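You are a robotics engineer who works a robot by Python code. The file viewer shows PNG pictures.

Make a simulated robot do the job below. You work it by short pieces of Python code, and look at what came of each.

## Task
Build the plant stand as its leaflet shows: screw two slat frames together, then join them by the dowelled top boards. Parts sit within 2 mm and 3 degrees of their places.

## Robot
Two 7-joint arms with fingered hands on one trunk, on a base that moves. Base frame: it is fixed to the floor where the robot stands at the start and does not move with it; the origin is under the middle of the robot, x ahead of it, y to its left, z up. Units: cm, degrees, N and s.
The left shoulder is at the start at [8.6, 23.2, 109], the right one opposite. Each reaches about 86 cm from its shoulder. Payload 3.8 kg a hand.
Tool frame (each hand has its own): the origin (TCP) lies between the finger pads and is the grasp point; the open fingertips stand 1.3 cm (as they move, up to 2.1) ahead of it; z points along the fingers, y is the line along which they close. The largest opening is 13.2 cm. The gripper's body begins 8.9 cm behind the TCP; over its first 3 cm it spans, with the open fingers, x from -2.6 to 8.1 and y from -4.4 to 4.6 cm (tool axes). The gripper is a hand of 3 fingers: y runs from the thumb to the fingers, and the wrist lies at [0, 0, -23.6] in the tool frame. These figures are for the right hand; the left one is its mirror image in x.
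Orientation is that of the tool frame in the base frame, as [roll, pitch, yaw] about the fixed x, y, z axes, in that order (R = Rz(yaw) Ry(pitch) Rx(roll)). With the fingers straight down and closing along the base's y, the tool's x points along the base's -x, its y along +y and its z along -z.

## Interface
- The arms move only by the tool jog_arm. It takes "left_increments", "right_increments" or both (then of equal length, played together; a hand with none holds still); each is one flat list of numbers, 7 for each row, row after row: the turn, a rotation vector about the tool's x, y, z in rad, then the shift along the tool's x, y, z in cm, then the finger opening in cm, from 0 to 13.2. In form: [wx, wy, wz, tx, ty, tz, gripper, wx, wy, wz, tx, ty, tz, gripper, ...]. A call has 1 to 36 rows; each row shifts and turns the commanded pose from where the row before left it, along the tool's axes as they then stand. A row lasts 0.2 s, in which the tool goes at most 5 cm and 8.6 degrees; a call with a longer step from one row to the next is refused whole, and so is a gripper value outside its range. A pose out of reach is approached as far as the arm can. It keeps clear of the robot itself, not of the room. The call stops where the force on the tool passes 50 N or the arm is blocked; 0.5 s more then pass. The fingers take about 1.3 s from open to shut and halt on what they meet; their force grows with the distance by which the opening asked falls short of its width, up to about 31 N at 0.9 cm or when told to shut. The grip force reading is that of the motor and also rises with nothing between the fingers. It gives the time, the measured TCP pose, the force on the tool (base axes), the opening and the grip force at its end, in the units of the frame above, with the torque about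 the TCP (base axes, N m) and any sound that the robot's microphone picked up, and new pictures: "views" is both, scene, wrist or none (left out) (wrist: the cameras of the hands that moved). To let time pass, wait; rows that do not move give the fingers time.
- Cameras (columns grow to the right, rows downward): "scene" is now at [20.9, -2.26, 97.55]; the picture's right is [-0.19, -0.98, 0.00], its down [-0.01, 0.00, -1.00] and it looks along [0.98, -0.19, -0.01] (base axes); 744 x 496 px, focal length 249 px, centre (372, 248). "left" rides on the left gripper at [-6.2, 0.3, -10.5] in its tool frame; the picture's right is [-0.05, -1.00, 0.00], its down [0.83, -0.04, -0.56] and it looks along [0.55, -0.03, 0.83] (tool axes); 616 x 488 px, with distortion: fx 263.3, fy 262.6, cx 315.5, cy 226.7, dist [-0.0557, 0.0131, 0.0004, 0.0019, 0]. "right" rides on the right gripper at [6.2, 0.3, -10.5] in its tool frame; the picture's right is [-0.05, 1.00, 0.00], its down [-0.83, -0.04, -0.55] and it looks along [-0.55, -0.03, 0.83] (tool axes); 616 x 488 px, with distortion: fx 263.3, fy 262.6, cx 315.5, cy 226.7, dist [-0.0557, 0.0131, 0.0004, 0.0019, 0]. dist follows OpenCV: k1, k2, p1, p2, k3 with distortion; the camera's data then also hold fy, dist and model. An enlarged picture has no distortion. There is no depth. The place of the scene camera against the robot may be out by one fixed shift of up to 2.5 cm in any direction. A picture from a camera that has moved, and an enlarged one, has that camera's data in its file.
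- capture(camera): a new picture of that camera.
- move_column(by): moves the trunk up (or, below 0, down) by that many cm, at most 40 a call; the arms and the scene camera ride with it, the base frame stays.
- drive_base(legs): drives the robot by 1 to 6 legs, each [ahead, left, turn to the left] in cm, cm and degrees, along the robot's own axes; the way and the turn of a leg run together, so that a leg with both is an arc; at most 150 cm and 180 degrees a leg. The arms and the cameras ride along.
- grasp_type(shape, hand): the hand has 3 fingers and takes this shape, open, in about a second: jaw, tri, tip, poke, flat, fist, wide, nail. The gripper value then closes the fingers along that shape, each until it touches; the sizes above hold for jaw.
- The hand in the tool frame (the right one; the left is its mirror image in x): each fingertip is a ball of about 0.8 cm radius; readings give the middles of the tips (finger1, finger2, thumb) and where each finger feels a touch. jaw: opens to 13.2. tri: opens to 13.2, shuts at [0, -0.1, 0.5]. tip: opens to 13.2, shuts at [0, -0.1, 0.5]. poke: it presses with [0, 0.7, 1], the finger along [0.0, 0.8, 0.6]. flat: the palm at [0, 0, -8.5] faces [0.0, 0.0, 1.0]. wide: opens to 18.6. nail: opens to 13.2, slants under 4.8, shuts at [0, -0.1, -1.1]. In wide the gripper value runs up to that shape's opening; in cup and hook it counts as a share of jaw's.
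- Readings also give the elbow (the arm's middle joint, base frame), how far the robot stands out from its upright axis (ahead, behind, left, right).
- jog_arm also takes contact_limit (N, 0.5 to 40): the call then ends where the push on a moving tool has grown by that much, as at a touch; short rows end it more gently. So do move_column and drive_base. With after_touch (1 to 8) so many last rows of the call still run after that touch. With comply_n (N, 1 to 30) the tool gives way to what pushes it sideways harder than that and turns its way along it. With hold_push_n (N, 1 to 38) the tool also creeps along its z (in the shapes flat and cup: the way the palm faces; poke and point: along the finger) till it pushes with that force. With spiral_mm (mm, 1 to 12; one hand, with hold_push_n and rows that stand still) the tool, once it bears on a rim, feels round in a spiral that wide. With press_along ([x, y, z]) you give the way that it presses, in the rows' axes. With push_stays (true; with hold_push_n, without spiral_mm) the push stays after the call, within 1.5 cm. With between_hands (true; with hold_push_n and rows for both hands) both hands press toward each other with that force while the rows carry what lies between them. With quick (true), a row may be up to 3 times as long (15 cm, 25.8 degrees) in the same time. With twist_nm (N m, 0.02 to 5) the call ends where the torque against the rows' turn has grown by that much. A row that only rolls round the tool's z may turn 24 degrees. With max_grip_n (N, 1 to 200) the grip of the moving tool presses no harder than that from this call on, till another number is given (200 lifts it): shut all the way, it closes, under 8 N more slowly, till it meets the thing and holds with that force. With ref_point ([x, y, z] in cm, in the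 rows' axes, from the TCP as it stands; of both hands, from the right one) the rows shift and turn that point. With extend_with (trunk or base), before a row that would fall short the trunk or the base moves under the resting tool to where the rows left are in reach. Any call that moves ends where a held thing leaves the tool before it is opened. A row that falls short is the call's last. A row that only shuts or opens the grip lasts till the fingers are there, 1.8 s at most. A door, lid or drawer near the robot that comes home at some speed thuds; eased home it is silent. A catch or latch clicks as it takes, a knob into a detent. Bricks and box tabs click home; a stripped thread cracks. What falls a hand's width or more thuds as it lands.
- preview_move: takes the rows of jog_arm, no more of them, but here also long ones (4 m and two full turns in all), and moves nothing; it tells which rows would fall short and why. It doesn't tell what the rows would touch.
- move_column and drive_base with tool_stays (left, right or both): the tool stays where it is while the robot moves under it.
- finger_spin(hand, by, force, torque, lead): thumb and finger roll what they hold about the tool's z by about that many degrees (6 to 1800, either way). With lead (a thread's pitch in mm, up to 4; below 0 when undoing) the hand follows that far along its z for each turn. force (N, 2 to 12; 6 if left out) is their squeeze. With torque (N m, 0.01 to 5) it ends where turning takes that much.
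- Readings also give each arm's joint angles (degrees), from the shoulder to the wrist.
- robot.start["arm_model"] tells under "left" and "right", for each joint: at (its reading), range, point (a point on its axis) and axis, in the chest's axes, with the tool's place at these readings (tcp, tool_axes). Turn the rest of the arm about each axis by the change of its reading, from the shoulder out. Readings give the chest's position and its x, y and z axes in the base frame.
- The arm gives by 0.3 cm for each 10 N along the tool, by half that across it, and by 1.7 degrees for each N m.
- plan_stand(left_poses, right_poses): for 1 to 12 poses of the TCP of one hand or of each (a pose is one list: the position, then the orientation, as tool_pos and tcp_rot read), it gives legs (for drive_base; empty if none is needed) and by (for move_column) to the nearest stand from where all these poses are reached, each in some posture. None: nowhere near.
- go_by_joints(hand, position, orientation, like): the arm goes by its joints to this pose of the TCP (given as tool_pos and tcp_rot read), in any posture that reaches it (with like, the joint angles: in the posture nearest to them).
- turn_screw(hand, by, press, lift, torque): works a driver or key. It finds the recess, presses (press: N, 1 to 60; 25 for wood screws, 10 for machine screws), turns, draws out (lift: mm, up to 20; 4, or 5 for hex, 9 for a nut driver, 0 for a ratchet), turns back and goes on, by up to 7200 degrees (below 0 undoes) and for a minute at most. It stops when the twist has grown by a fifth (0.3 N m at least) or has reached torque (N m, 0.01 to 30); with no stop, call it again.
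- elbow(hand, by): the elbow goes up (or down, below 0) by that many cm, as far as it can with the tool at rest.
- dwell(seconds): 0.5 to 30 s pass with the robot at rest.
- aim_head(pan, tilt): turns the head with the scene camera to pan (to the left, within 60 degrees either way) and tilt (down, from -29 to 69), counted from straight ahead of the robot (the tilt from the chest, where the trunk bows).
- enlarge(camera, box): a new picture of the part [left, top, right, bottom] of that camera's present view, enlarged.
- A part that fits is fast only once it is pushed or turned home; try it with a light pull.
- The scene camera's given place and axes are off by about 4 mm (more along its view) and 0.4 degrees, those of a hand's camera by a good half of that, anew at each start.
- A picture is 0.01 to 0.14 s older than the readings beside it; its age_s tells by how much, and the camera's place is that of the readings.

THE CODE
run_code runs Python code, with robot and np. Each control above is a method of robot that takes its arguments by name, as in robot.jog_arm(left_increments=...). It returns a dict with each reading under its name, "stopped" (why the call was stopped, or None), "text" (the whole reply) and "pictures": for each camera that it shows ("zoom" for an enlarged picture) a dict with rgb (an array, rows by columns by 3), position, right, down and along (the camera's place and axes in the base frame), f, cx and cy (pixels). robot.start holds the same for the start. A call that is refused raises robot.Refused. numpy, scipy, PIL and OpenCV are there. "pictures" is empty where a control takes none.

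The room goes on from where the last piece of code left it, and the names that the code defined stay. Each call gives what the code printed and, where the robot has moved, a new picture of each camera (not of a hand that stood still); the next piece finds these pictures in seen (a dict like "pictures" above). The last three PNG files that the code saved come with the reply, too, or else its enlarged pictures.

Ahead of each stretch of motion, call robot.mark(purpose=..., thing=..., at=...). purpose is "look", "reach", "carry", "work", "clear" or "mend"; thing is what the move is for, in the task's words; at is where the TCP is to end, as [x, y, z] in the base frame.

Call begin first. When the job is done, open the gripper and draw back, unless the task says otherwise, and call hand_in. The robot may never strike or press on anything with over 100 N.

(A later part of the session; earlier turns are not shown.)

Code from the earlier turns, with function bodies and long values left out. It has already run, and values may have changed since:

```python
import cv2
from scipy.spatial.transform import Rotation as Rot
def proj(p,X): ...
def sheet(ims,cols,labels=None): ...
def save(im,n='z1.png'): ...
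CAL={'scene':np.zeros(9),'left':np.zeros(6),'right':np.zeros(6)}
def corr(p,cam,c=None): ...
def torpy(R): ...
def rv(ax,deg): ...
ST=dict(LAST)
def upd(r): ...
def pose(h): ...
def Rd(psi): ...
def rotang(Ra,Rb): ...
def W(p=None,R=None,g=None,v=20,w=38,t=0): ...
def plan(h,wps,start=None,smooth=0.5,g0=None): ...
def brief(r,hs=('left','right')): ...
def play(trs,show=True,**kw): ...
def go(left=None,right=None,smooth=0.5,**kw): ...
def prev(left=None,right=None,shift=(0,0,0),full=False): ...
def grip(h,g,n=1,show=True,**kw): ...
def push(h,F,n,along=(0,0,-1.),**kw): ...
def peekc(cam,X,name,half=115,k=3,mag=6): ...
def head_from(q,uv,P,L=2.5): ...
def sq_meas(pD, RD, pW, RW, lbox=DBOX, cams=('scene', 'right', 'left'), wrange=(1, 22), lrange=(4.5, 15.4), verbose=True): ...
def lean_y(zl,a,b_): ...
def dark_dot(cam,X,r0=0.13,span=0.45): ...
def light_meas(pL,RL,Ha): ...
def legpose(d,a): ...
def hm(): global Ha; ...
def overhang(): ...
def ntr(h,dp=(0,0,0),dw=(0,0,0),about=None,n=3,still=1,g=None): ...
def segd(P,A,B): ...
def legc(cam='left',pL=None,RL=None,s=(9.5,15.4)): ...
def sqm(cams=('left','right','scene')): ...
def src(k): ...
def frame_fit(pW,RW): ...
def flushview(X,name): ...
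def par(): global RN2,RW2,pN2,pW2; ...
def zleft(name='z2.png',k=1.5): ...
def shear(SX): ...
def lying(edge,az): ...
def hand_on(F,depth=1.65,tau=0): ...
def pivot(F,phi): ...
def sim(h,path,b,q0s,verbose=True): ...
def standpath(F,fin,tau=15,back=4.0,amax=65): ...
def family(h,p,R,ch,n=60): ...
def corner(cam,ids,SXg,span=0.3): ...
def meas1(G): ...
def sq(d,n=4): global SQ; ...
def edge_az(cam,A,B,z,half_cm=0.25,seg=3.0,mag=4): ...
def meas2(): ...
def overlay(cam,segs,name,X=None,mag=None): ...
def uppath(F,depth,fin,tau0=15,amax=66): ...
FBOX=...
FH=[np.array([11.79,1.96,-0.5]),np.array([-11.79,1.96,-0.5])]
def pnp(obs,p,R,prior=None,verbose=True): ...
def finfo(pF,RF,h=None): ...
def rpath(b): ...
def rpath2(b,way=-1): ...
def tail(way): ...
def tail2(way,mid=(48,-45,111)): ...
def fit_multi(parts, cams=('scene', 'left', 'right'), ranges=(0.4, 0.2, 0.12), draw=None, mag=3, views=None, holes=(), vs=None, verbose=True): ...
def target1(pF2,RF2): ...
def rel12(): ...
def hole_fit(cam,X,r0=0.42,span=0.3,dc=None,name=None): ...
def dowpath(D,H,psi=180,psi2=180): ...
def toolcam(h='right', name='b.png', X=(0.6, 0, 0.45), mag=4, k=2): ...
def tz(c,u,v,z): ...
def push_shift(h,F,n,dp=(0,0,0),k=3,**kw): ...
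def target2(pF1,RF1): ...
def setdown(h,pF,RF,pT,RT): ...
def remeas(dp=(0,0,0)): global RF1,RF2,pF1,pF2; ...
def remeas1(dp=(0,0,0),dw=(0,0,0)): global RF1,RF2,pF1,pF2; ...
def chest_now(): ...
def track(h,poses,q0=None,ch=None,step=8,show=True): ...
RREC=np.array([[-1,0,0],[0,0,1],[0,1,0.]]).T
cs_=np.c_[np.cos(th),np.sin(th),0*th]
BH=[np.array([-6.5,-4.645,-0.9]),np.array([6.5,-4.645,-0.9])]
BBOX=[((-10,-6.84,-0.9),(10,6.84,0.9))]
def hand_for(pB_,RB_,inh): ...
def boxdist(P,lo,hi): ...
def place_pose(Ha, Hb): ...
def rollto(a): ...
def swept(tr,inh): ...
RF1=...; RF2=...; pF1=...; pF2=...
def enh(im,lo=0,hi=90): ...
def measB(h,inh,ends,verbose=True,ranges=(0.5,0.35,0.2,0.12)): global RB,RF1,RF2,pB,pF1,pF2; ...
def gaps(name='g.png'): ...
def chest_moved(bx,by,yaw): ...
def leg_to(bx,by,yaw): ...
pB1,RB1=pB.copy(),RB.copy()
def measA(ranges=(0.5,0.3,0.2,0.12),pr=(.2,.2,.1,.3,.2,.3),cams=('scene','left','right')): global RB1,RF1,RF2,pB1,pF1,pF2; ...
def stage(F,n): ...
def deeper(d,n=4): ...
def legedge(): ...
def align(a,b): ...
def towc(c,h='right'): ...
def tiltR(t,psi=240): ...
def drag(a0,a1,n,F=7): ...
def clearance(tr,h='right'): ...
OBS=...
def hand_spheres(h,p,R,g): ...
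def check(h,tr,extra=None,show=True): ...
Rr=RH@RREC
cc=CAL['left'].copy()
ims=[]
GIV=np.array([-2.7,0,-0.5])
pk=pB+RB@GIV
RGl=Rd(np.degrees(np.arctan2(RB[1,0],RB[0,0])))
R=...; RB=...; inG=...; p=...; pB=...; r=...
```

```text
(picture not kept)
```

```python
pH=np.array([48,-17,112.]); RH=Rd(180); REC=np.array([0.5,-6.84+2.3,0]); pg,Rg=hand_for(pH,RH,inG); p,R=pose('left'); print(pg,torpy(Rg))
wL=[W(p+[0.3,0,4],Rd(240),0,v=14,w=36),W((50.6,-19.5,105),Rd(190),0,v=14,w=36),W(pg,Rg,0,v=12,w=36)]
trL=plan('left',wL,smooth=0.5); n=len(trL)
wR=[W(None,None,5,t=(n-1)*0.2-1.4),W(pH+RH@(REC+[0,-10,0]),Rr,5,t=0.9)]
trR=plan('right',wR,smooth=0.5); trR+= [trR[-1]]*(n-len(trR))
S=swept(trL,inG); print('board-frames',boxdist(S,*OBS['frames']).min().round(1),'board-axis',np.linalg.norm(S[...,:2]-[7.65,-3.35],axis=-1).min().round(1)); bL=check('left',trL)
dmin=99
for i in range(n):
    A=hand_spheres('left',trL[i][0],trL[i][1],13.7); B=hand_spheres('right',*trR[i])
    dmin=min(dmin,min(np.linalg.norm(a-b)-ra-rb for a,ra in A for b,rb in B),min(np.linalg.norm(S[i]-b,axis=1).min()-rb for b,rb in B))
print('hands',dmin)
r=prev(left=wL,right=wR[1:])
if 'every row' in r['text'] and dmin>2 and bL['frames']>1.5 and bL['shelf']>2:
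    r=play({'left':trL,'right':trR})
    p,R=pose('left'); (pB,RB),=fit_multi([[BBOX,p+R@inG[0],R@inG[1],(.3,.3,.3,1.5,2.5,1.5)]],ranges=(0.7,0.45,0.25,0.12)); print(pB,torpy(RB))
    pr_,Rr_=pose('right'); print('board in right',Rr_.T@(pB+RB@REC-pr_),Rot.from_matrix(Rr_.T@RB@RREC).as_rotvec()*57.3,[(RB.T@(p+R@np.array(t)-pB)).round(2) for t in ST['left_fingertips']])
    save(np.zeros((8,8,3),np.uint8),'n.png')
```

```text
[ 50.637 -16.914 112.639] [-179.955   -2.089 -179.869]
board-frames 6.3 board-axis 31.1
left {'shelf': 1.9, 'bracket': 11.2, 'frames': 8.6, 'table': -0.3, 'driver': 27.3}
hands 3.884749607310972
every row is in reach
left fingertips at the last pose, as now bent (base frame): [[51.9, -9.7, 112.3], [49.5, -9.7, 112.4], [50.7, -24.6, 112.5]]
right fingertips at the last pose, as now bent (base frame): [[48.6, -31.1, 108.9], [46.2, -31.1, 108.9], [47.4, -31.2, 115.5]]
at 1545 s; hardest press of base, trunk or arm so far: 45 N; pictures: scene
```

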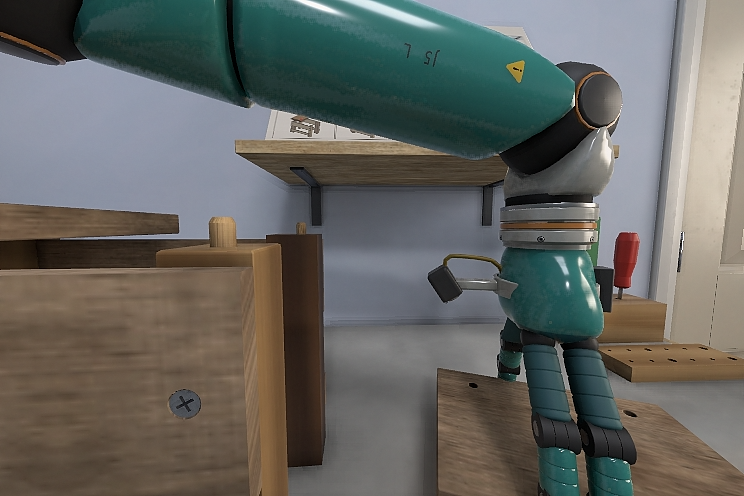

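```python
pH=np.array([46.5,-17,112.]); pg,Rg=hand_for(pH,RH,inG); p,R=pose('left')
wL=[W(p+[0,0,4],Rd(240),0,v=14,w=36),W((49.1,-19.5,105),Rd(190),0,v=14,w=36),W(pg,Rg,0,v=12,w=36)]
trL=plan('left',wL,smooth=0.5); n=len(trL)
wR=[W(None,None,5,t=(n-1)*0.2-1.4),W(pH+RH@(REC+[0,-10,0]),Rr,5,t=0.9)]
trR=plan('right',wR,smooth=0.5); trR+= [trR[-1]]*(n-len(trR))
S=swept(trL,inG); print('board-frames',boxdist(S,*OBS['frames']).min().round(1),'board-axis',np.linalg.norm(S[...,:2]-[7.65,-3.35],axis=-1).min().round(1)); bL=check('left',trL)
r=prev(left=wL,right=wR[1:])
if 'every row' in r['text'] and bL['frames']>1.5 and bL['shelf']>3:
    r=play({'left':trL,'right':trR})
    p,R=pose('left'); (pB,RB),=fit_multi([[BBOX,p+R@inG[0],R@inG[1],(.3,.3,.3,1.5,2.5,1.5)]],ranges=(0.7,0.45,0.25,0.12)); print(pB,torpy(RB))
    pr_,Rr_=pose('right'); print('board in right',Rr_.T@(pB+RB@REC-pr_),Rot.from_matrix(Rr_.T@RB@RREC).as_rotvec()*57.3,[(RB.T@(p+R@np.array(t)-pB)).round(2) for t in ST['left_fingertips']])
    save(np.zeros((8,8,3),np.uint8),'n.png')
```

```text
board-frames 6.3 board-axis 29.6
left {'shelf': 3.4, 'bracket': 12.3, 'frames': 8.6, 'table': -0.3, 'driver': 27.4}
every row is in reach
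left fingertips at the last pose, as now bent (base frame): [[50.4, -9.7, 112.3], [48.0, -9.7, 112.4], [49.2, -24.6, 112.5]]
right fingertips at the last pose, as now bent (base frame): [[47.1, -31.1, 108.9], [44.7, -31.1, 108.9], [45.9, -31.2, 115.5]]
t=1548.8 stopped=None
 left pos [49.19, -16.99, 112.74] rot [-180.0, -1.9, -179.8] F [0.4, 0.3, -2.9] T [-0.02, -0.05, 0.0] w 12.84 gf 31.3 q [114.2, 25.8, -71.2, 73.4, -70.9, 98.7, -5.6] elb [44.07, 11.88, 131.26]
 right pos [45.99, -31.58, 112.0] rot [-90.1, 0.3, 0.4] F [-0.3, 0.5, 0.2] T [0.02, -0.01, 0.0] w 5.00 gf 0.0 q [59.8, 78.4, -60.1, 85.9, 1.2, 79.8, -100.6] elb [16.73, -57.77, 117.69]
  left joints allow a turn about the tool's z of: [160.0, -220.0]
  right joints allow a turn about the tool's z of: [300.0, -120.0]
  hardest press of base, trunk or arm so far: 45 N
  stops so far: 2, the hardest at 62 N
  left_touch: [[-1.23, 6.69, -0.09], [1.17, 6.69, 0.14], [-0.03, -6.93, 0.06]]
  left err [ 0.053 -0.076  0.101] 0.21 deg
  right err [-0.01 -0.04  0.  ] 0.51 deg
{('scene', 0): (124, 0.013), ('left', 0): (92, 0.003), ('right', 0): (50, 0.014)} view corr [[-0.02, 0.0, 0.05, -0.08, -0.03, -0.0], [-0.07, 0.13, 0.06, 0.16, -0.04, 0.06], [-0.03, 0.08, -0.11, -0.05, 0.09, -0.17]]
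[ 46.355 -16.973 111.982] [-179.983    1.285  179.751]
board in right [-0.085  0.011 10.07 ] [ 0.077  0.65  -1.585] [array([-3.95,  7.17, -0.11]), array([-1.57,  7.24, -0.22]), array([-2.84, -7.59, -0.4 ])]
at 1549 s; hardest press of base, trunk or arm so far: 45 N; pictures: scene, right, left, n.png
```

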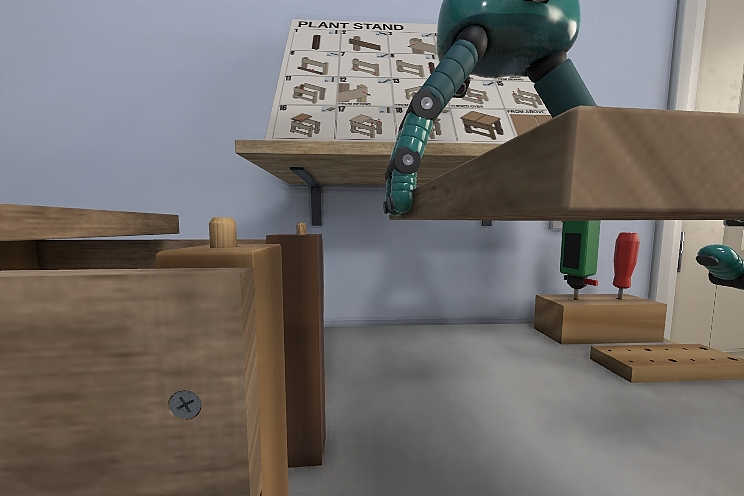

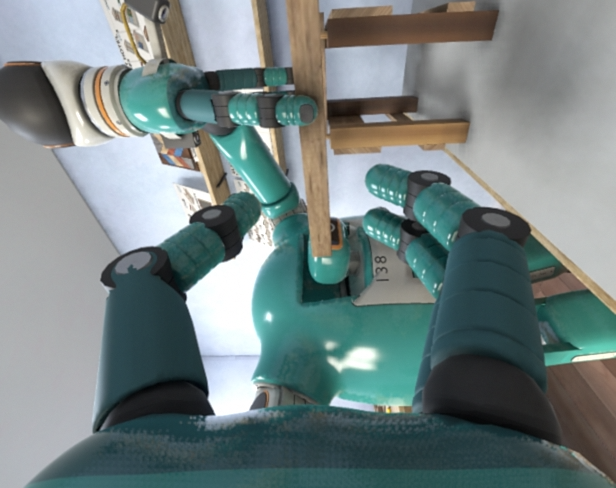

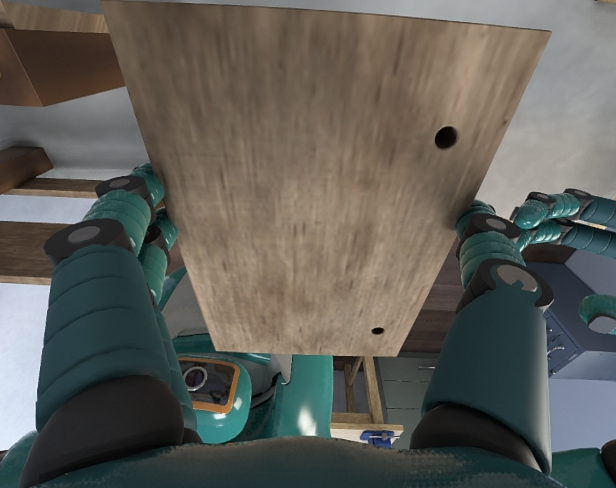

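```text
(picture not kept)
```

```python
pg,_=pose('left'); Q=rv([0,1,0],-0.3); pBe=pg+Q@(pB-pg); RBe=Q@RB
tgt=pBe+RBe@REC; Rt=RBe@RREC
robot.mark(purpose='carry',thing='second top board',at=tgt.round(1).tolist())
r=go(right=[W(pBe+RBe@(REC+[0,-4.5,0]),Rt,4.5,v=14),W(tgt,Rt,3.6,v=8)],smooth=0.35)
(pB,RB),=fit_multi([[BBOX,pBe,RBe,(.2,.2,.2,1,1,1)]],ranges=(0.4,0.25,0.12))
pr_,Rr_=pose('right'); e=Rr_.T@(pB+RB@REC-pr_); print('board in right',e,Rot.from_matrix(Rr_.T@RB@RREC).as_rotvec()*57.3,ST['right_fingertips'])
save(np.zeros((8,8,3),np.uint8),'n.png')
```

```text
t=1550.5 stopped=None
 right pos [45.7, -21.45, 111.9] rot [-90.3, -1.5, -0.6] F [-0.2, 0.4, -0.2] T [0.02, 0.0, 0.0] w 3.51 gf 0.1 q [61.1, 74.7, -60.0, 101.0, -0.3, 60.1, -101.2] elb [18.19, -57.26, 116.77]
  right joints allow a turn about the tool's z of: [310.0, -120.0]
  hardest press of base, trunk or arm so far: 45 N
  stops so far: 2, the hardest at 62 N
  left_touch: [[-1.2, 6.7, -0.12], [1.28, 6.67, 0.12], [0.02, -7.04, -0.02]]
  right err [-0.139  0.061 -0.055] 0.47 deg
{('scene', 0): (74, 0.004), ('left', 0): (86, 0.002), ('right', 0): (24, 0.005)} view corr [[-0.01, 0.0, 0.03, -0.08, -0.03, -0.0], [-0.03, 0.12, 0.08, 0.22, -0.02, 0.09], [0.01, 0.01, -0.01, -0.01, 0.11, -0.17]]
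board in right [ 0.186 -0.116 -0.121] [ 0.28  -0.002  0.05 ] [[1.18, 2.52, 0.5], [-1.23, 2.62, 0.51], [0.04, -2.67, 0.43]]
at 1551 s; hardest press of base, trunk or arm so far: 45 N; pictures: scene, right, n.png
```

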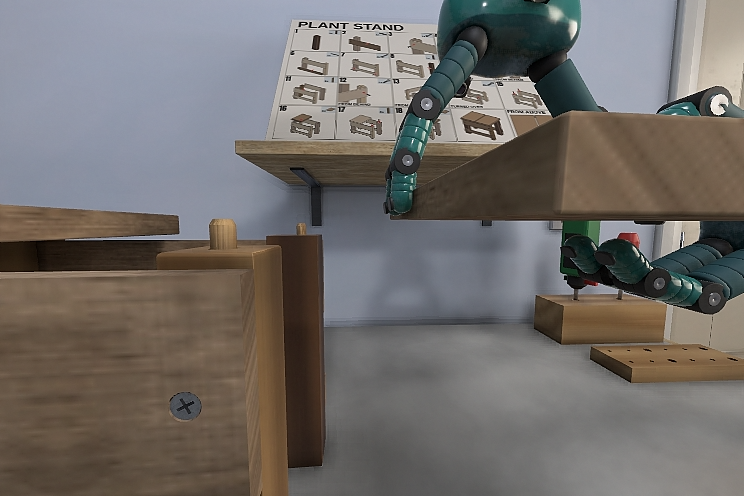

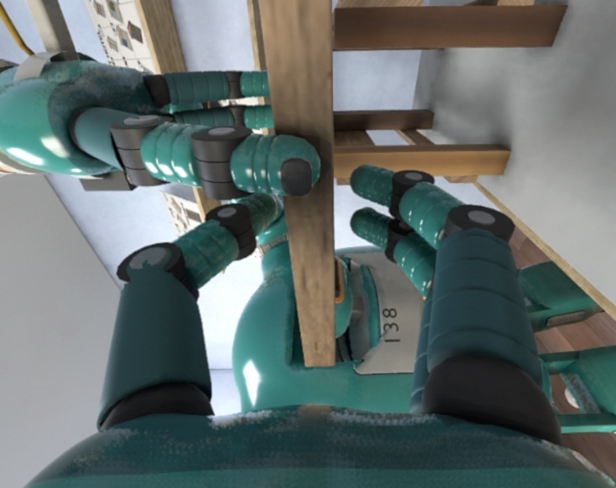

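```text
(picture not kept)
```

```python
r=grip('right',0,n=1,max_grip_n=200); print(r['left_force'])
ok=r['right_grasp_force']>25 and 1.2<r['right_grip_width']<1.9 and '-,' not in r['text'].split('right_touch:')[1].split('\n')[0].replace('-0','').replace('-1','')
print(ok)
if ok:
    p,R=pose('left')
    robot.mark(purpose='clear',thing='second top board',at=(p+[0,0,3.3]).round(1).tolist())
    r=grip('left',15.3,n=1,show=False)
    r=go(left=[W(p+[0,0,3.3],R,15.3,v=10)],smooth=0.3); print(r['right_force'],r['right_wrist_torque'],r['right_fingertips'])
    (pB,RB),=fit_multi([[BBOX,pB,RB,(.3,.3,.3,2,2,2)]],ranges=(0.5,0.3,0.2,0.12))
    pr_,Rr_=pose('right'); inR=(Rr_.T@(pB-pr_),Rr_.T@RB); print('board in right',Rr_.T@(pB+RB@REC-pr_),Rot.from_matrix(Rr_.T@RB@RREC).as_rotvec()*57.3)
    save(np.zeros((8,8,3),np.uint8),'n.png')
```

```text
t=1552.2 stopped=None
 right pos [45.7, -21.45, 111.89] rot [-90.3, -1.5, -0.7] F [1.0, 1.6, 0.9] T [-0.01, -0.02, 0.03] w 1.44 gf 30.6 q [61.1, 74.7, -60.1, 101.1, -0.3, 60.1, -101.2] elb [18.33, -57.02, 116.59]
  right joints allow a turn about the tool's z of: [310.0, -120.0]
  hardest press of base, trunk or arm so far: 45 N
  stops so far: 2, the hardest at 62 N
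  left_touch: [[-1.21, 6.73, 0.02], [1.16, 6.7, 0.05], [0.03, -7.02, 0.0]]
  right_touch: [[1.14, 0.92, 0.37], [-1.16, 0.96, 0.52], [0.05, -0.87, 0.38]]
  tips [[1.28, 1.39, 0.44], [-1.13, 1.37, 0.5], [0.02, -1.43, 0.34]]
[-0.3, -1.7, -2.4]
True
t=1554.8 stopped=None
 left pos [49.15, -17.07, 116.08] rot [-179.8, -2.0, -179.7] F [-0.5, -0.6, 0.9] T [0.0, -0.02, 0.01] w 15.15 gf 0.0 q [117.0, 25.3, -69.9, 69.6, -69.3, 101.8, -7.1] elb [43.12, 11.55, 132.78]
  left joints allow a turn about the tool's z of: [160.0, -220.0]
  hardest press of base, trunk or arm so far: 45 N
  stops so far: 2, the hardest at 62 N
  right_touch: [[1.18, 0.87, 0.54], [-1.21, 0.93, 0.5], [-0.02, -0.94, 0.28]]
  left err [-0.06 -0.04  0.03] 0.38 deg
[-0.9, -0.3, 0.1] [-0.11, 0.01, -0.02] [[1.28, 1.39, 0.44], [-1.13, 1.37, 0.5], [0.02, -1.43, 0.34]]
{('scene', 0): (89, 0.003), ('left', 0): (113, 0.003), ('right', 0): (20, 0.019)} view corr [[-0.04, 0.01, -0.02, 0.06, -0.05, -0.0], [0.09, -0.05, 0.03, 0.09, -0.12, 0.17], [-0.11, 0.01, -0.01, 0.0, -0.29, 0.36]]
board in right [ 0.272 -0.158 -0.353] [-0.499 -0.042  0.046]
at 1555 s; hardest press of base, trunk or arm so far: 45 N; pictures: scene, right, left, n.png
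```

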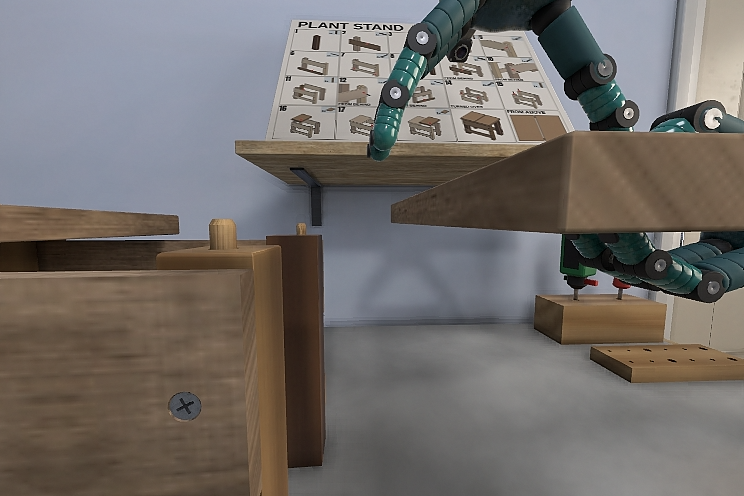

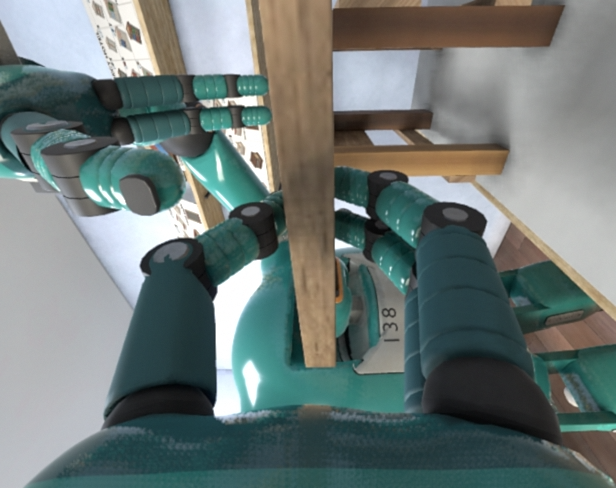

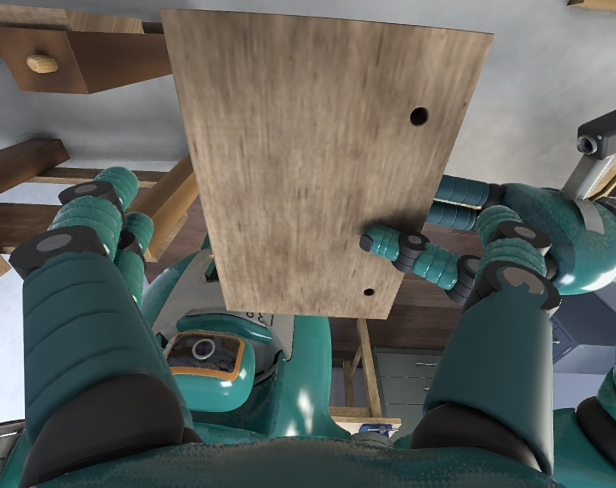

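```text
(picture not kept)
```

```python
Hn=pF1+RF1@FH[1]; Hf=pF2+RF2@FH[0]
def place_pose2(Ha,Hb):
    d=Hb-Ha; R=rv([0,0,1],np.degrees(np.arctan2(d[1],d[0]))); return (Ha+Hb)/2+R@[0,4.645,0.9],R
pP,RP=place_pose2(Hn,Hf); ph,Rh=hand_for(pP+[0,-0.6,3.2],rv([1,0,0],2)@RP,inR); print(ph,torpy(Rh))
p,R=pose('left'); pr_,Rr_=pose('right'); rollto=lambda a: rv([0,1,0],a)@Rr_
Rv=rv([1,0,0],-15)@Rd(270)
wL=[W(p+[-1,9,2],R,10,v=18),W((47,4,119.5),rv([1,0,0],-7)@Rd(215),5,v=18,w=38),W((47,12,120),Rv,4,v=16,w=38)]
wR=[W(pr_+[0,-0.5,-0.5],rollto(2),0,t=0.9),W(pr_+[0.3,0,0],rollto(60),0,w=40),W((46.4,-20,113.5),rollto(130),0,w=40),W((46.8,-15,115),rollto(168),0,w=38,v=12),W(ph+[0,-4,0.6],Rh,0,v=12,w=30),W(ph,Rh,0,v=7)]
trL=plan('left',wL,smooth=0.5); trR=plan('right',wR,smooth=0.5); n=len(trR); trL2=trL+[trL[-1]]*(n-len(trL)); S=swept(trR,inR)
print('frames',np.minimum(boxdist(S,(38.8,-3.9,90),(57,24,111.1)),boxdist(S,(37.8,9.8,110),(58,24,111.9))).min(1).round(1),'shelf',boxdist(S,*OBS['shelf']).min().round(1)); bL=check('left',trL)
dm=[min(np.linalg.norm(S[i]-a,axis=1).min()-ra for a,ra in hand_spheres('left',*trL2[i])) for i in range(n)]; print('board-left',np.round(dm,1))
track('right',[(str(i),w['p'],w['R']) for i,w in enumerate(wR)]); r=prev(left=wL,right=wR)
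```

```text
[ 48.583  -2.352 114.155] [ 88.499   0.022 179.314]
frames [6.4 6.5 6.5 6.6 6.7 6.8 6.9 6.9 6.8 6.8 6.7 6.7 6.6 6.5 6.4 6.2 6.1 5.9 5.7 5.6 5.4 5.2 4.8 4.1 3.2 2.2 1.2 0.6 1.4 2.  2.3 2.5 2.5 2.3 2.1 1.9] shelf 4.9
left {'shelf': 5.8, 'bracket': 14.5, 'frames': 3.3, 'table': 21.6, 'driver': 27.0}
board-left [ 1.5  1.2  2.1  3.2  5.   4.9  6.6  8.6 10.8 12.6 14.2 15.2 16.2 17.1 18.1 18.8 19.3 19.6 19.6 19.6 19.5 19.5 19.2 18.5 17.6 16.7 15.6 14.2 12.4
 10.2  8.1  6.2  4.9  4.   3.6  3.4]
0          [  61.   75.  -61.  101.    0.   61. -100.] err 0.01 margin 43 elbow [ 18. -57. 117.] wrist [ 45. -46. 111.]
1          [ 72.  77. -75. 101.   8.  61. -49.] err 0.02 margin 43 elbow [ 20. -57. 120.] wrist [ 46. -45. 112.]
2          [ 86.  76. -91. 101.  17.  61.  15.] err 0.02 margin 43 elbow [ 21. -56. 124.] wrist [ 47. -44. 114.]
3          [ 95.  72. -99. 105.  25.  55.  49.] err 0.00 margin 39 elbow [ 24. -54. 126.] wrist [ 47. -39. 115.]
4          [ 96.  61. -97. 105.  34.  44.  55.] err 0.00 margin 39 elbow [ 29. -50. 125.] wrist [ 48. -30. 114.]
5          [ 95.  56. -95. 105.  36.  39.  52.] err 0.00 margin 39 elbow [ 31. -48. 124.] wrist [ 48. -26. 114.]
every row is in reach
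left fingertips at the last pose, as now bent (base frame): [[38.6, 13.2, 119.9], [38.6, 10.9, 120.5], [55.7, 12.0, 120.3]]
right fingertips at the last pose, as now bent (base frame): [[47.4, -2.1, 115.9], [49.8, -2.0, 115.9], [48.6, -2.1, 113.0]]
at 1555 s; hardest press of base, trunk or arm so far: 45 N; pictures: scene
```

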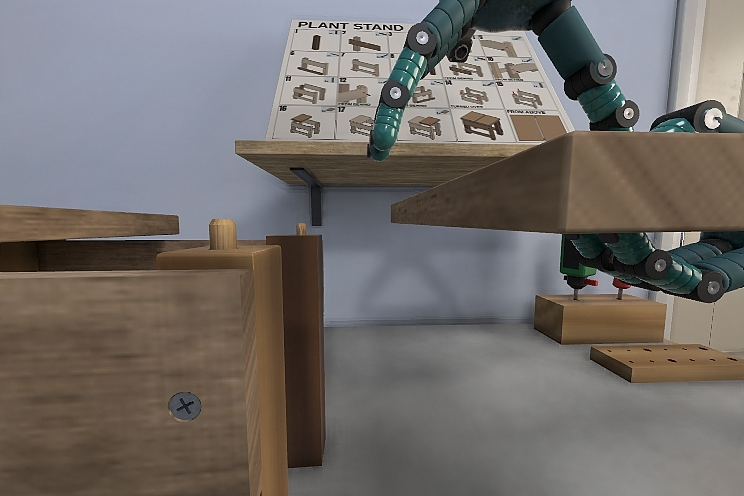

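```python
wR=[W(pr_+[0,-0.5,-0.5],rollto(2),0,t=0.9),W(pr_+[0.3,0,0],rollto(60),0,w=40),W((46.4,-20.5,113.8),rollto(130),0,w=40),W((47,-17,116),rollto(175),0,w=39,v=12),W(ph+[0,-5,1.3],Rh,0,v=13,w=30),W(ph,Rh,0,v=7)]
trR=plan('right',wR,smooth=0.5); S=swept(trR,inR); d=np.minimum(boxdist(S,(38.8,-3.9,90),(57,24,111.1)),boxdist(S,(37.8,9.8,110),(58,24,111.9))).min(1); print(d.round(1))
r=prev(left=wL,right=wR)
if d.min()>1.8 and 'every row' in r['text']:
    robot.mark(purpose='carry',thing='second top board',at=ph.round(1).tolist())
    r=play({'left':trL,'right':trR})
```

```text
[6.4 6.5 6.5 6.6 6.7 6.8 6.9 6.9 6.8 6.8 6.7 6.7 6.6 6.5 6.4 6.3 6.2 6.1 6.  5.9 5.8 5.7 5.5 5.1 4.6 4.  3.4 3.1 3.  3.1 3.3 3.5 3.3 3.1 2.7 2.4 2.1
 1.9]
every row is in reach
left fingertips at the last pose, as now bent (base frame): [[38.6, 13.2, 119.9], [38.6, 10.9, 120.5], [55.7, 12.0, 120.3]]
right fingertips at the last pose, as now bent (base frame): [[47.4, -2.1, 115.9], [49.8, -2.0, 115.9], [48.6, -2.1, 113.0]]
t=1563.1 stopped=None
 left pos [46.97, 12.06, 120.13] rot [-180.0, -14.5, -90.4] F [-0.7, 0.4, -0.3] T [0.0, 0.0, 0.01] w 3.97 gf 0.1 q [112.5, 86.4, -70.6, 111.7, -52.7, 92.2, 65.6] elb [32.97, 42.48, 133.4]
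 right pos [48.57, -2.39, 114.32] rot [88.5, 0.3, 179.2] F [0.4, -0.1, -3.0] T [-0.12, 0.01, 0.01] w 1.43 gf 31.0 q [94.9, 55.7, -94.3, 104.9, 35.3, 38.4, 52.8] elb [30.73, -48.05, 123.76]
  left joints allow a turn about the tool's z of: [250.0, -110.0]
  right joints allow a turn about the tool's z of: [140.0, -300.0]
  hardest press of base, trunk or arm so far: 45 N
  stops so far: 2, the hardest at 62 N
  right_touch: [[1.21, 0.9, 0.39], [-1.2, 0.85, 0.41], [0.01, -0.93, 0.44]]
  left err [-0.03  0.06  0.13] 0.64 deg
  right err [-0.013 -0.038  0.165] 0.30 deg
at 1563 s; hardest press of base, trunk or arm so far: 45 N; pictures: scene, right, left
```

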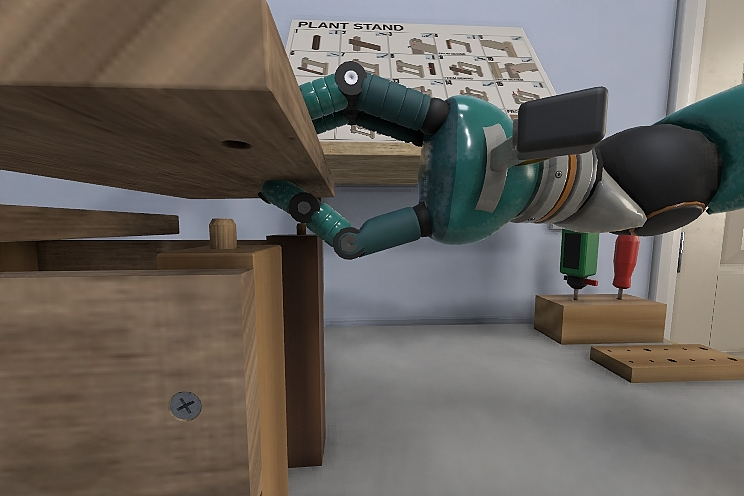

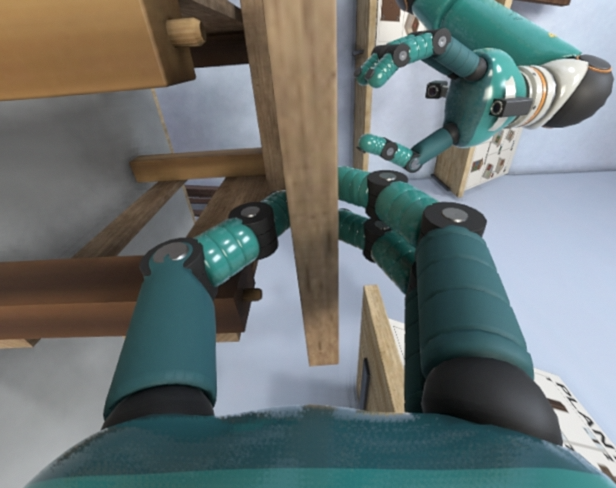

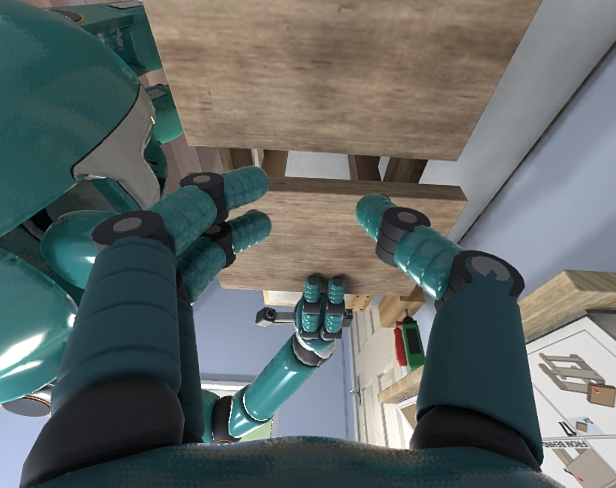

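```python
def measB2(inh,ranges=(0.5,0.35,0.2,0.12),world=None,draw=None):
    global pF1,RF1,pF2,RF2,pB,RB,pB1,RB1
    p,R=pose('right'); pB,RB=(p+R@inh[0],R@inh[1]) if world is None else world
    pr=(.1,.1,.05,.2,.1,.2)
    (pF1,RF1),(pF2,RF2),(pB1,RB1),(pB,RB)=fit_multi([[FBOX,pF1,RF1,pr],[FBOX,pF2,RF2,pr],[BBOX,pB1,RB1,pr],[BBOX,pB,RB,(.35,.35,.35,2,2,2)]],ranges=ranges,draw=draw)
    D=[pF1+RF1@FH[1],pF2+RF2@FH[0]]; Hh=sorted([pB+RB@h_ for h_ in BH],key=lambda a:a[0])
    print('dowels',np.round(D,2).tolist(),'spacing %.2f'%np.linalg.norm(D[0]-D[1]),'\nhole - dowel',[(a-b).round(2) for a,b in zip(Hh,D)],'board rpy',torpy(RB),'B1',pB1,torpy(RB1))
    return D,Hh,(R.T@(pB-p),R.T@RB)
D,Hh,inR2=measB2(inR,ranges=(0.8,0.5,0.35,0.2,0.12))
def zc(cam,X,mag,half=200,k=1):
    z=peekc(cam,X,None,half=half,k=k,mag=mag); cc=CAL[cam].copy(); cc[:6]+=fit_multi.vc[cam]; return corr(z,cam,cc)
V=[zc('scene',D[0]+[0,0,1.9],4),zc('scene',D[1]+[0,0,1.9],6),zc('right',D[0]+[0,0,.6],3),zc('right',D[1]+[0,0,.6],6)]
ims=[]
for c_,i in zip(V,(0,1,0,1)):
    im=enh(c_['rgb'],0,190).copy()
    for P_,col in((D[i]+[0,0,1.0]+0.29*cs_[::6],(0,255,0)),(Hh[i]+0.5*cs_[::6]@RB.T,(255,0,0))):
        for u_,v_ in proj(c_,P_): cv2.circle(im,(int(round(u_)),int(round(v_))),1,col,-1)
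    ims.append(im)
save(sheet(ims,2),'o.png')
```

```text
{('scene', 0): (107, 0.006), ('scene', 1): (224, 0.026), ('scene', 2): (50, 0.025), ('scene', 3): (119, 0.013), ('left', 0): (49, 0.016), ('left', 1): (55, 0.013), ('left', 2): (62, 0.008), ('left', 3): (106, 0.02), ('right', 0): (71, 0.016), ('right', 1): (322, 0.026), ('right', 2): (38, 0.032), ('right', 3): (58, 0.012)} view corr [[0.05, 0.01, -0.02, 0.11, -0.03, 0.01], [0.21, -0.0, -0.15, -0.03, -0.07, -0.03], [0.16, 0.08, 0.02, -0.0, 0.1, -0.02]]
dowels [[41.36, -2.13, 110.03], [54.19, -2.35, 110.03]] spacing 12.83 
hole - dowel [array([-0.02, -0.57,  3.46]), array([ 0.14, -0.36,  3.57])] board rpy [-1.309 -0.476 -0.072] B1 [ 47.852  16.824 110.954] [ -0.102  -0.093 179.045]
at 1563 s; hardest press of base, trunk or arm so far: 45 N; pictures: o.png
```

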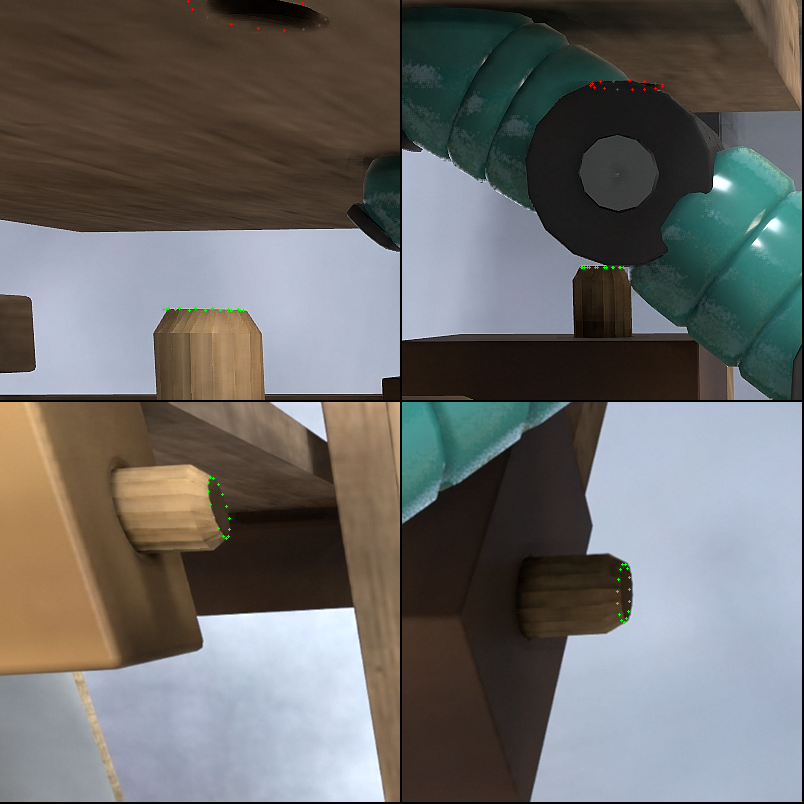

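```python
inR=inR2; pP,RP=place_pose2(*D); ph,Rh=hand_for(pP+[0,0,1.42],RP,inR); p,R=pose('right'); print(ph-p,rotang(R,Rh))
r=go(right=[W(ph+[0,-0.05,1.0],Rh,0,v=3,w=8),W(ph,Rh,0,v=3),W(None,None,0,t=0.2)],smooth=0.3)
D,Hh,inR2=measB2(inR)
print('in-hand change',inR2[0]-inR[0],Rot.from_matrix(inR2[1]@inR[1].T).as_rotvec()*57.3)
save(np.zeros((8,8,3),np.uint8),'n.png')
```

```text
[-0.049  0.437 -2.096] 1.6609499562256675
t=1564.8 stopped=None
 right pos [48.61, -2.09, 112.34] rot [87.2, 0.0, 178.8] F [0.8, 0.2, -1.8] T [-0.1, -0.02, 0.06] w 1.44 gf 30.5 q [90.8, 53.9, -93.1, 104.3, 35.7, 38.0, 49.5] elb [31.12, -47.49, 121.88]
  right joints allow a turn about the tool's z of: [140.0, -300.0]
  hardest press of base, trunk or arm so far: 45 N
  stops so far: 2, the hardest at 62 N
  right_touch: [[1.11, 0.91, 0.38], [-1.23, 0.89, 0.37], [-0.04, -0.84, 0.32]]
  right err [ 0.089 -0.137  0.116] 0.54 deg
{('scene', 0): (105, 0.006), ('scene', 1): (164, 0.02), ('scene', 2): (10, 0.028), ('scene', 3): (114, 0.008), ('left', 0): (16, 0.011), ('left', 1): (14, 0.023), ('left', 2): (60, 0.006), ('left', 3): (126, 0.025), ('right', 0): (54, 0.013), ('right', 1): (346, 0.022), ('right', 2): (34, 0.015), ('right', 3): (60, 0.008)} view corr [[0.03, -0.02, -0.05, 0.02, -0.02, 0.03], [0.19, -0.07, -0.21, -0.16, -0.09, -0.0], [0.12, 0.07, -0.05, 0.09, 0.1, 0.12]]
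dowels [[41.32, -2.13, 110.07], [54.16, -2.34, 110.05]] spacing 12.84 
hole - dowel [array([-0.  , -0.06,  1.32]), array([0.16, 0.04, 1.38])] board rpy [-0.087 -0.141 -0.471] B1 [ 47.882  16.783 110.859] [ -0.306   0.001 179.078]
in-hand change [ 0.05  -0.173  0.133] [0.082 0.002 0.051]
at 1565 s; hardest press of base, trunk or arm so far: 45 N; pictures: scene, right, n.png
```

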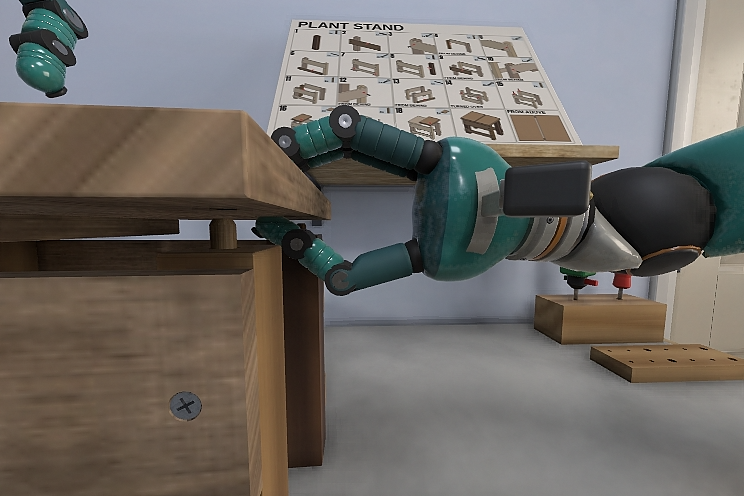

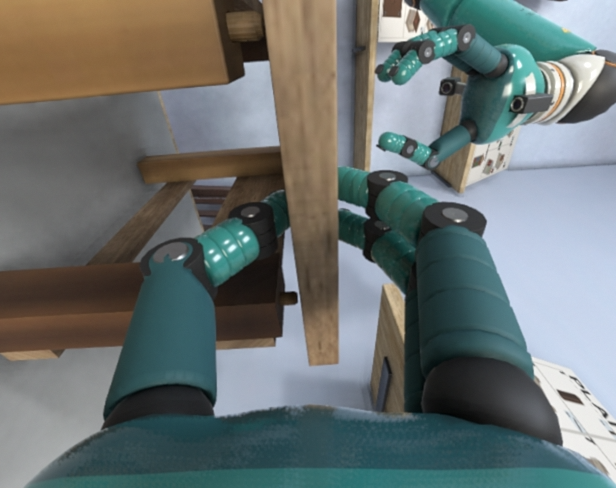

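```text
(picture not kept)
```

```python
inR=inR2; c0=(Hh[0]+Hh[1])/2
tr=ntr('right',(-0.08,0.01,-0.12),(0,0,-0.4),about=c0,n=2,still=0); p1,R1,_=tr[-1]
tr+=[(p1+[0,0,-0.14*k],R1,0) for k in(1,2,3,4)]+[(p1+[0,0,-0.56],R1,0)]*2
r=play({'right':tr}); print(ST['right_mean force'])
D,Hh,inR2=measB2(inR)
V=[zc('right',D[0]+[0,0,.5],3),zc('right',D[1]+[0,0,.5],6)]; save(sheet([enh(v['rgb'],0,170) for v in V],2),'o.png')
```

```text
t=1566.5 stopped=None
 right pos [48.51, -2.01, 111.51] rot [87.2, -0.5, 178.3] F [0.4, 0.4, -0.5] T [-0.08, -0.03, 0.01] w 1.44 gf 30.9 q [89.9, 53.9, -92.9, 104.8, 36.0, 37.2, 48.9] elb [30.93, -47.76, 121.43]
  right joints allow a turn about the tool's z of: [150.0, -300.0]
  hardest press of base, trunk or arm so far: 45 N
  stops so far: 2, the hardest at 62 N
  right_touch: [[1.2, 0.92, 0.45], [-1.22, 0.92, 0.31], [-0.04, -0.95, 0.49]]
  right err [-0.021  0.076 -0.15 ] 0.51 deg
[0.46, 0.31, -0.37]
{('scene', 0): (102, 0.013), ('scene', 1): (175, 0.016), ('scene', 2): (24, 0.009), ('scene', 3): (92, 0.009), ('left', 0): (1, 0.012), ('left', 2): (63, 0.027), ('left', 3): (103, 0.009), ('right', 0): (36, 0.011), ('right', 1): (344, 0.017), ('right', 3): (63, 0.011)} view corr [[-0.04, -0.03, 0.01, -0.1, 0.02, -0.02], [0.13, -0.02, -0.09, 0.01, 0.25, 0.07], [0.09, 0.08, -0.19, -0.02, 0.11, 0.07]]
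dowels [[41.26, -2.12, 110.02], [54.14, -2.31, 109.99]] spacing 12.88 
hole - dowel [array([ 0.03, -0.  ,  0.8 ]), array([ 0.16, -0.01,  0.77])] board rpy [-0.437  0.292 -0.916] B1 [ 47.869  16.747 110.928] [ -0.184   0.042 179.199]
at 1567 s; hardest press of base, trunk or arm so far: 45 N; pictures: scene, right, o.png
```

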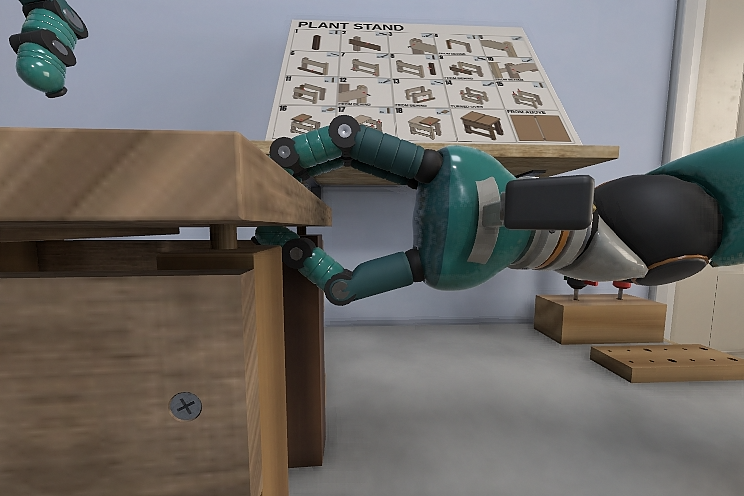

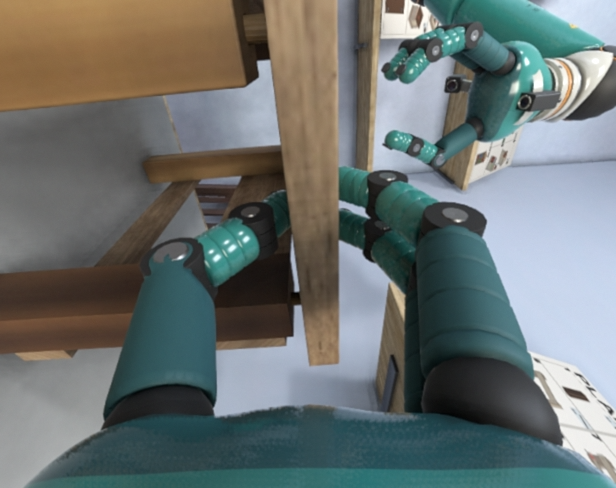

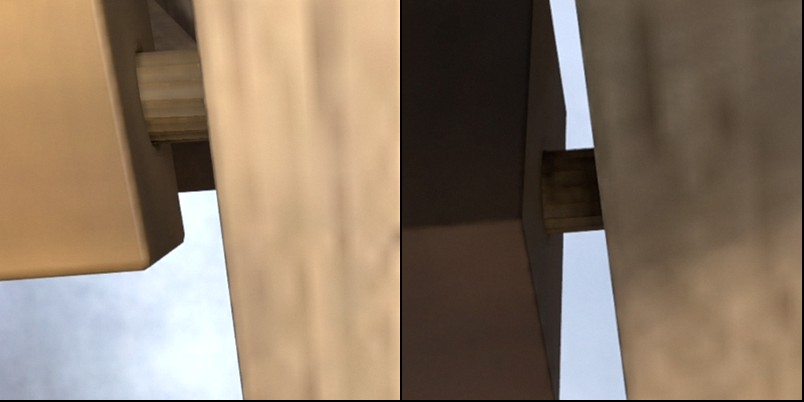

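```python
inR=inR2; p,R=pose('right')
robot.mark(purpose='work',thing='second top board',at=(p-[0,0,0.8]).round(1).tolist())
r=push('right',14,8); brief(r,('right',)); print(r['right_fingertips'])
D,Hh,inR2=measB2(inR,world=(pB-[0,0,0.2],RB),ranges=(0.35,0.2,0.12))
V=[zc('right',D[0]+[0,0,.4],3),zc('right',D[1]+[0,0,.4],6)]; save(sheet([enh(v['rgb'],0,170) for v in V],2),'o.png')
```

```text
t=1568.3 stopped=None
 right pos [48.43, -1.85, 111.32] rot [86.6, -0.3, 178.5] F [2.5, 0.0, 10.6] T [0.03, 0.02, -0.01] w 1.41 gf 30.9 q [88.9, 53.3, -92.7, 104.2, 35.8, 37.8, 48.1] elb [31.19, -47.89, 120.73]
  right joints allow a turn about the tool's z of: [150.0, -300.0]
  hardest press of base, trunk or arm so far: 45 N
  stops so far: 2, the hardest at 62 N
  right_touch: [[1.13, 1.07, 0.54], [-1.21, 1.13, 0.51], [-0.05, -0.65, 0.38]]
[[1.24, 1.6, 0.48], [-1.15, 1.6, 0.51], [-0.09, -1.31, 0.22]]
{('scene', 0): (99, 0.01), ('scene', 1): (173, 0.014), ('scene', 2): (11, 0.022), ('scene', 3): (53, 0.01), ('left', 2): (62, 0.002), ('left', 3): (92, 0.007), ('right', 0): (28, 0.016), ('right', 1): (355, 0.02), ('right', 3): (58, 0.011)} view corr [[-0.01, -0.01, 0.02, -0.06, -0.01, 0.03], [0.15, -0.06, -0.08, -0.09, 0.19, 0.07], [0.09, 0.01, -0.09, -0.02, 0.22, 0.02]]
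dowels [[41.14, -2.15, 110.02], [54.22, -2.34, 110.0]] spacing 13.08 
hole - dowel [array([0.13, 0.04, 0.53]), array([0.05, 0.05, 0.55])] board rpy [-0.42  -0.003 -0.803] B1 [ 47.839  16.768 110.91 ] [ -0.135   0.069 179.104]
at 1568 s; hardest press of base, trunk or arm so far: 45 N; pictures: scene, right, o.png
```

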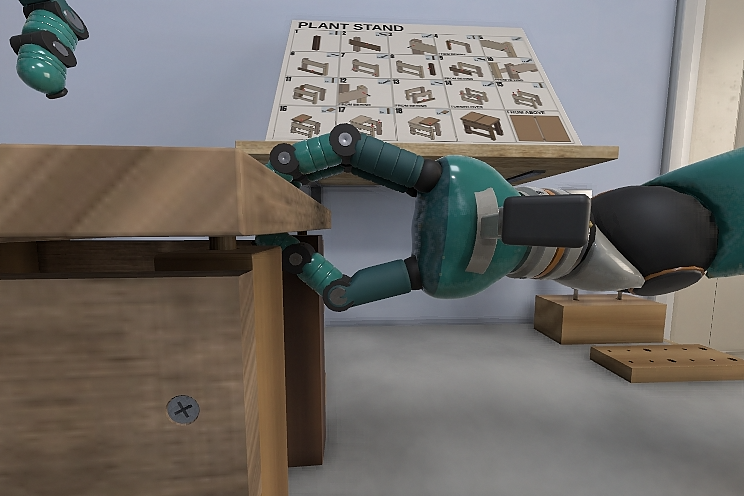

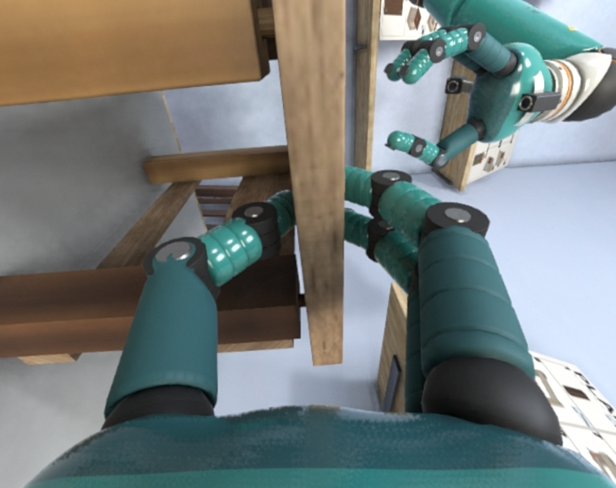

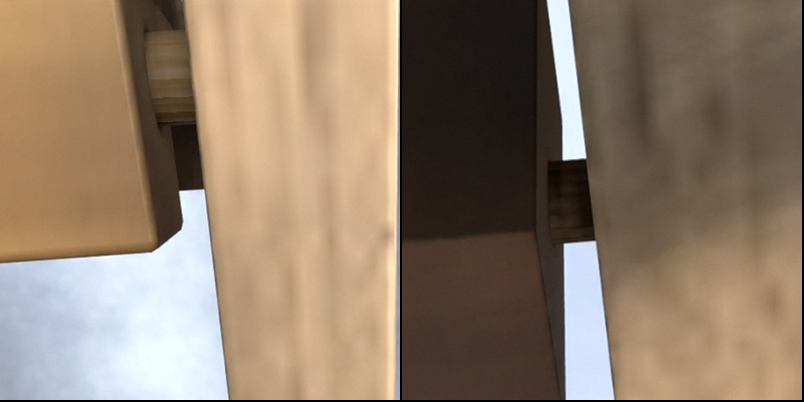

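```python
r=push('right',30,8); brief(r,('right',)); print(r['right_fingertips'])
p,R=pose('right'); d=R.T@np.array([0,0,1.3])/4
r=upd(robot.jog_arm(right_increments=[0,0,0,*d,0]*4+[0,0,0,0,0,0,0]*2)); brief(r,('right',)); print(r['right_fingertips'],r['right_mean force'])
D,Hh,inR2=measB2(inR,world=(pB-[0,0,0.28],RB),ranges=(0.35,0.2,0.12))
V=[zc('right',D[0]+[0,0,.2],3),zc('right',D[1]+[0,0,.2],6)]; save(sheet([enh(v['rgb'],0,170) for v in V],2),'o.png')
```

```text
t=1570.2 stopped=None
 right pos [48.43, -1.99, 110.31] rot [85.5, 0.2, 178.3] F [1.8, -1.8, 24.1] T [0.3, 0.06, 0.02] w 1.58 gf 31.3 q [86.7, 52.4, -92.0, 103.2, 35.6, 38.6, 46.2] elb [31.13, -47.69, 119.62]
  right joints allow a turn about the tool's z of: [150.0, -300.0]
  hardest press of base, trunk or arm so far: 45 N
  stops so far: 2, the hardest at 62 N
  right_touch: [[1.2, 1.7, 0.57], [-1.13, 1.66, 0.64], [0.05, 0.03, 0.09]]
[[1.21, 2.27, 0.62], [-1.25, 2.15, 0.58], [0.01, -0.56, 0.01]]
t=1571.5 stopped=None
 right pos [48.58, -2.12, 110.6] rot [86.4, -0.1, 178.2] F [-0.8, -1.5, 3.1] T [0.18, -0.07, -0.04] w 1.51 gf 30.9 q [87.4, 53.0, -92.0, 103.9, 35.3, 37.7, 47.2] elb [31.08, -47.88, 119.83]
  right joints allow a turn about the tool's z of: [150.0, -300.0]
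  hardest press of base, trunk or arm so far: 45 N
  stops so far: 2, the hardest at 62 N
  right_touch: [[1.25, 1.45, 0.55], [-1.22, 1.43, 0.48], [-0.02, -0.36, 0.24]]
[[1.21, 1.85, 0.62], [-1.26, 1.91, 0.57], [0.06, -0.94, 0.1]] [-0.89, -1.24, 3.89]
{('scene', 0): (93, 0.004), ('scene', 1): (105, 0.01), ('scene', 3): (51, 0.006), ('left', 2): (62, 0.002), ('left', 3): (94, 0.007), ('right', 0): (28, 0.011), ('right', 1): (385, 0.021), ('right', 2): (35, 0.012), ('right', 3): (62, 0.016)} view corr [[0.02, 0.05, -0.04, 0.12, -0.01, 0.03], [0.07, 0.0, -0.21, 0.1, 0.17, 0.06], [0.05, -0.03, -0.2, 0.13, 0.11, -0.03]]
dowels [[41.18, -2.13, 110.03], [54.27, -2.34, 109.98]] spacing 13.10 
hole - dowel [array([0.13, 0.01, 0.24]), array([0.04, 0.04, 0.28])] board rpy [-0.126 -0.005 -0.793] B1 [ 47.856  16.764 110.95 ] [ -0.04    0.022 179.062]
at 1572 s; hardest press of base, trunk or arm so far: 45 N; pictures: scene, right, o.png
```

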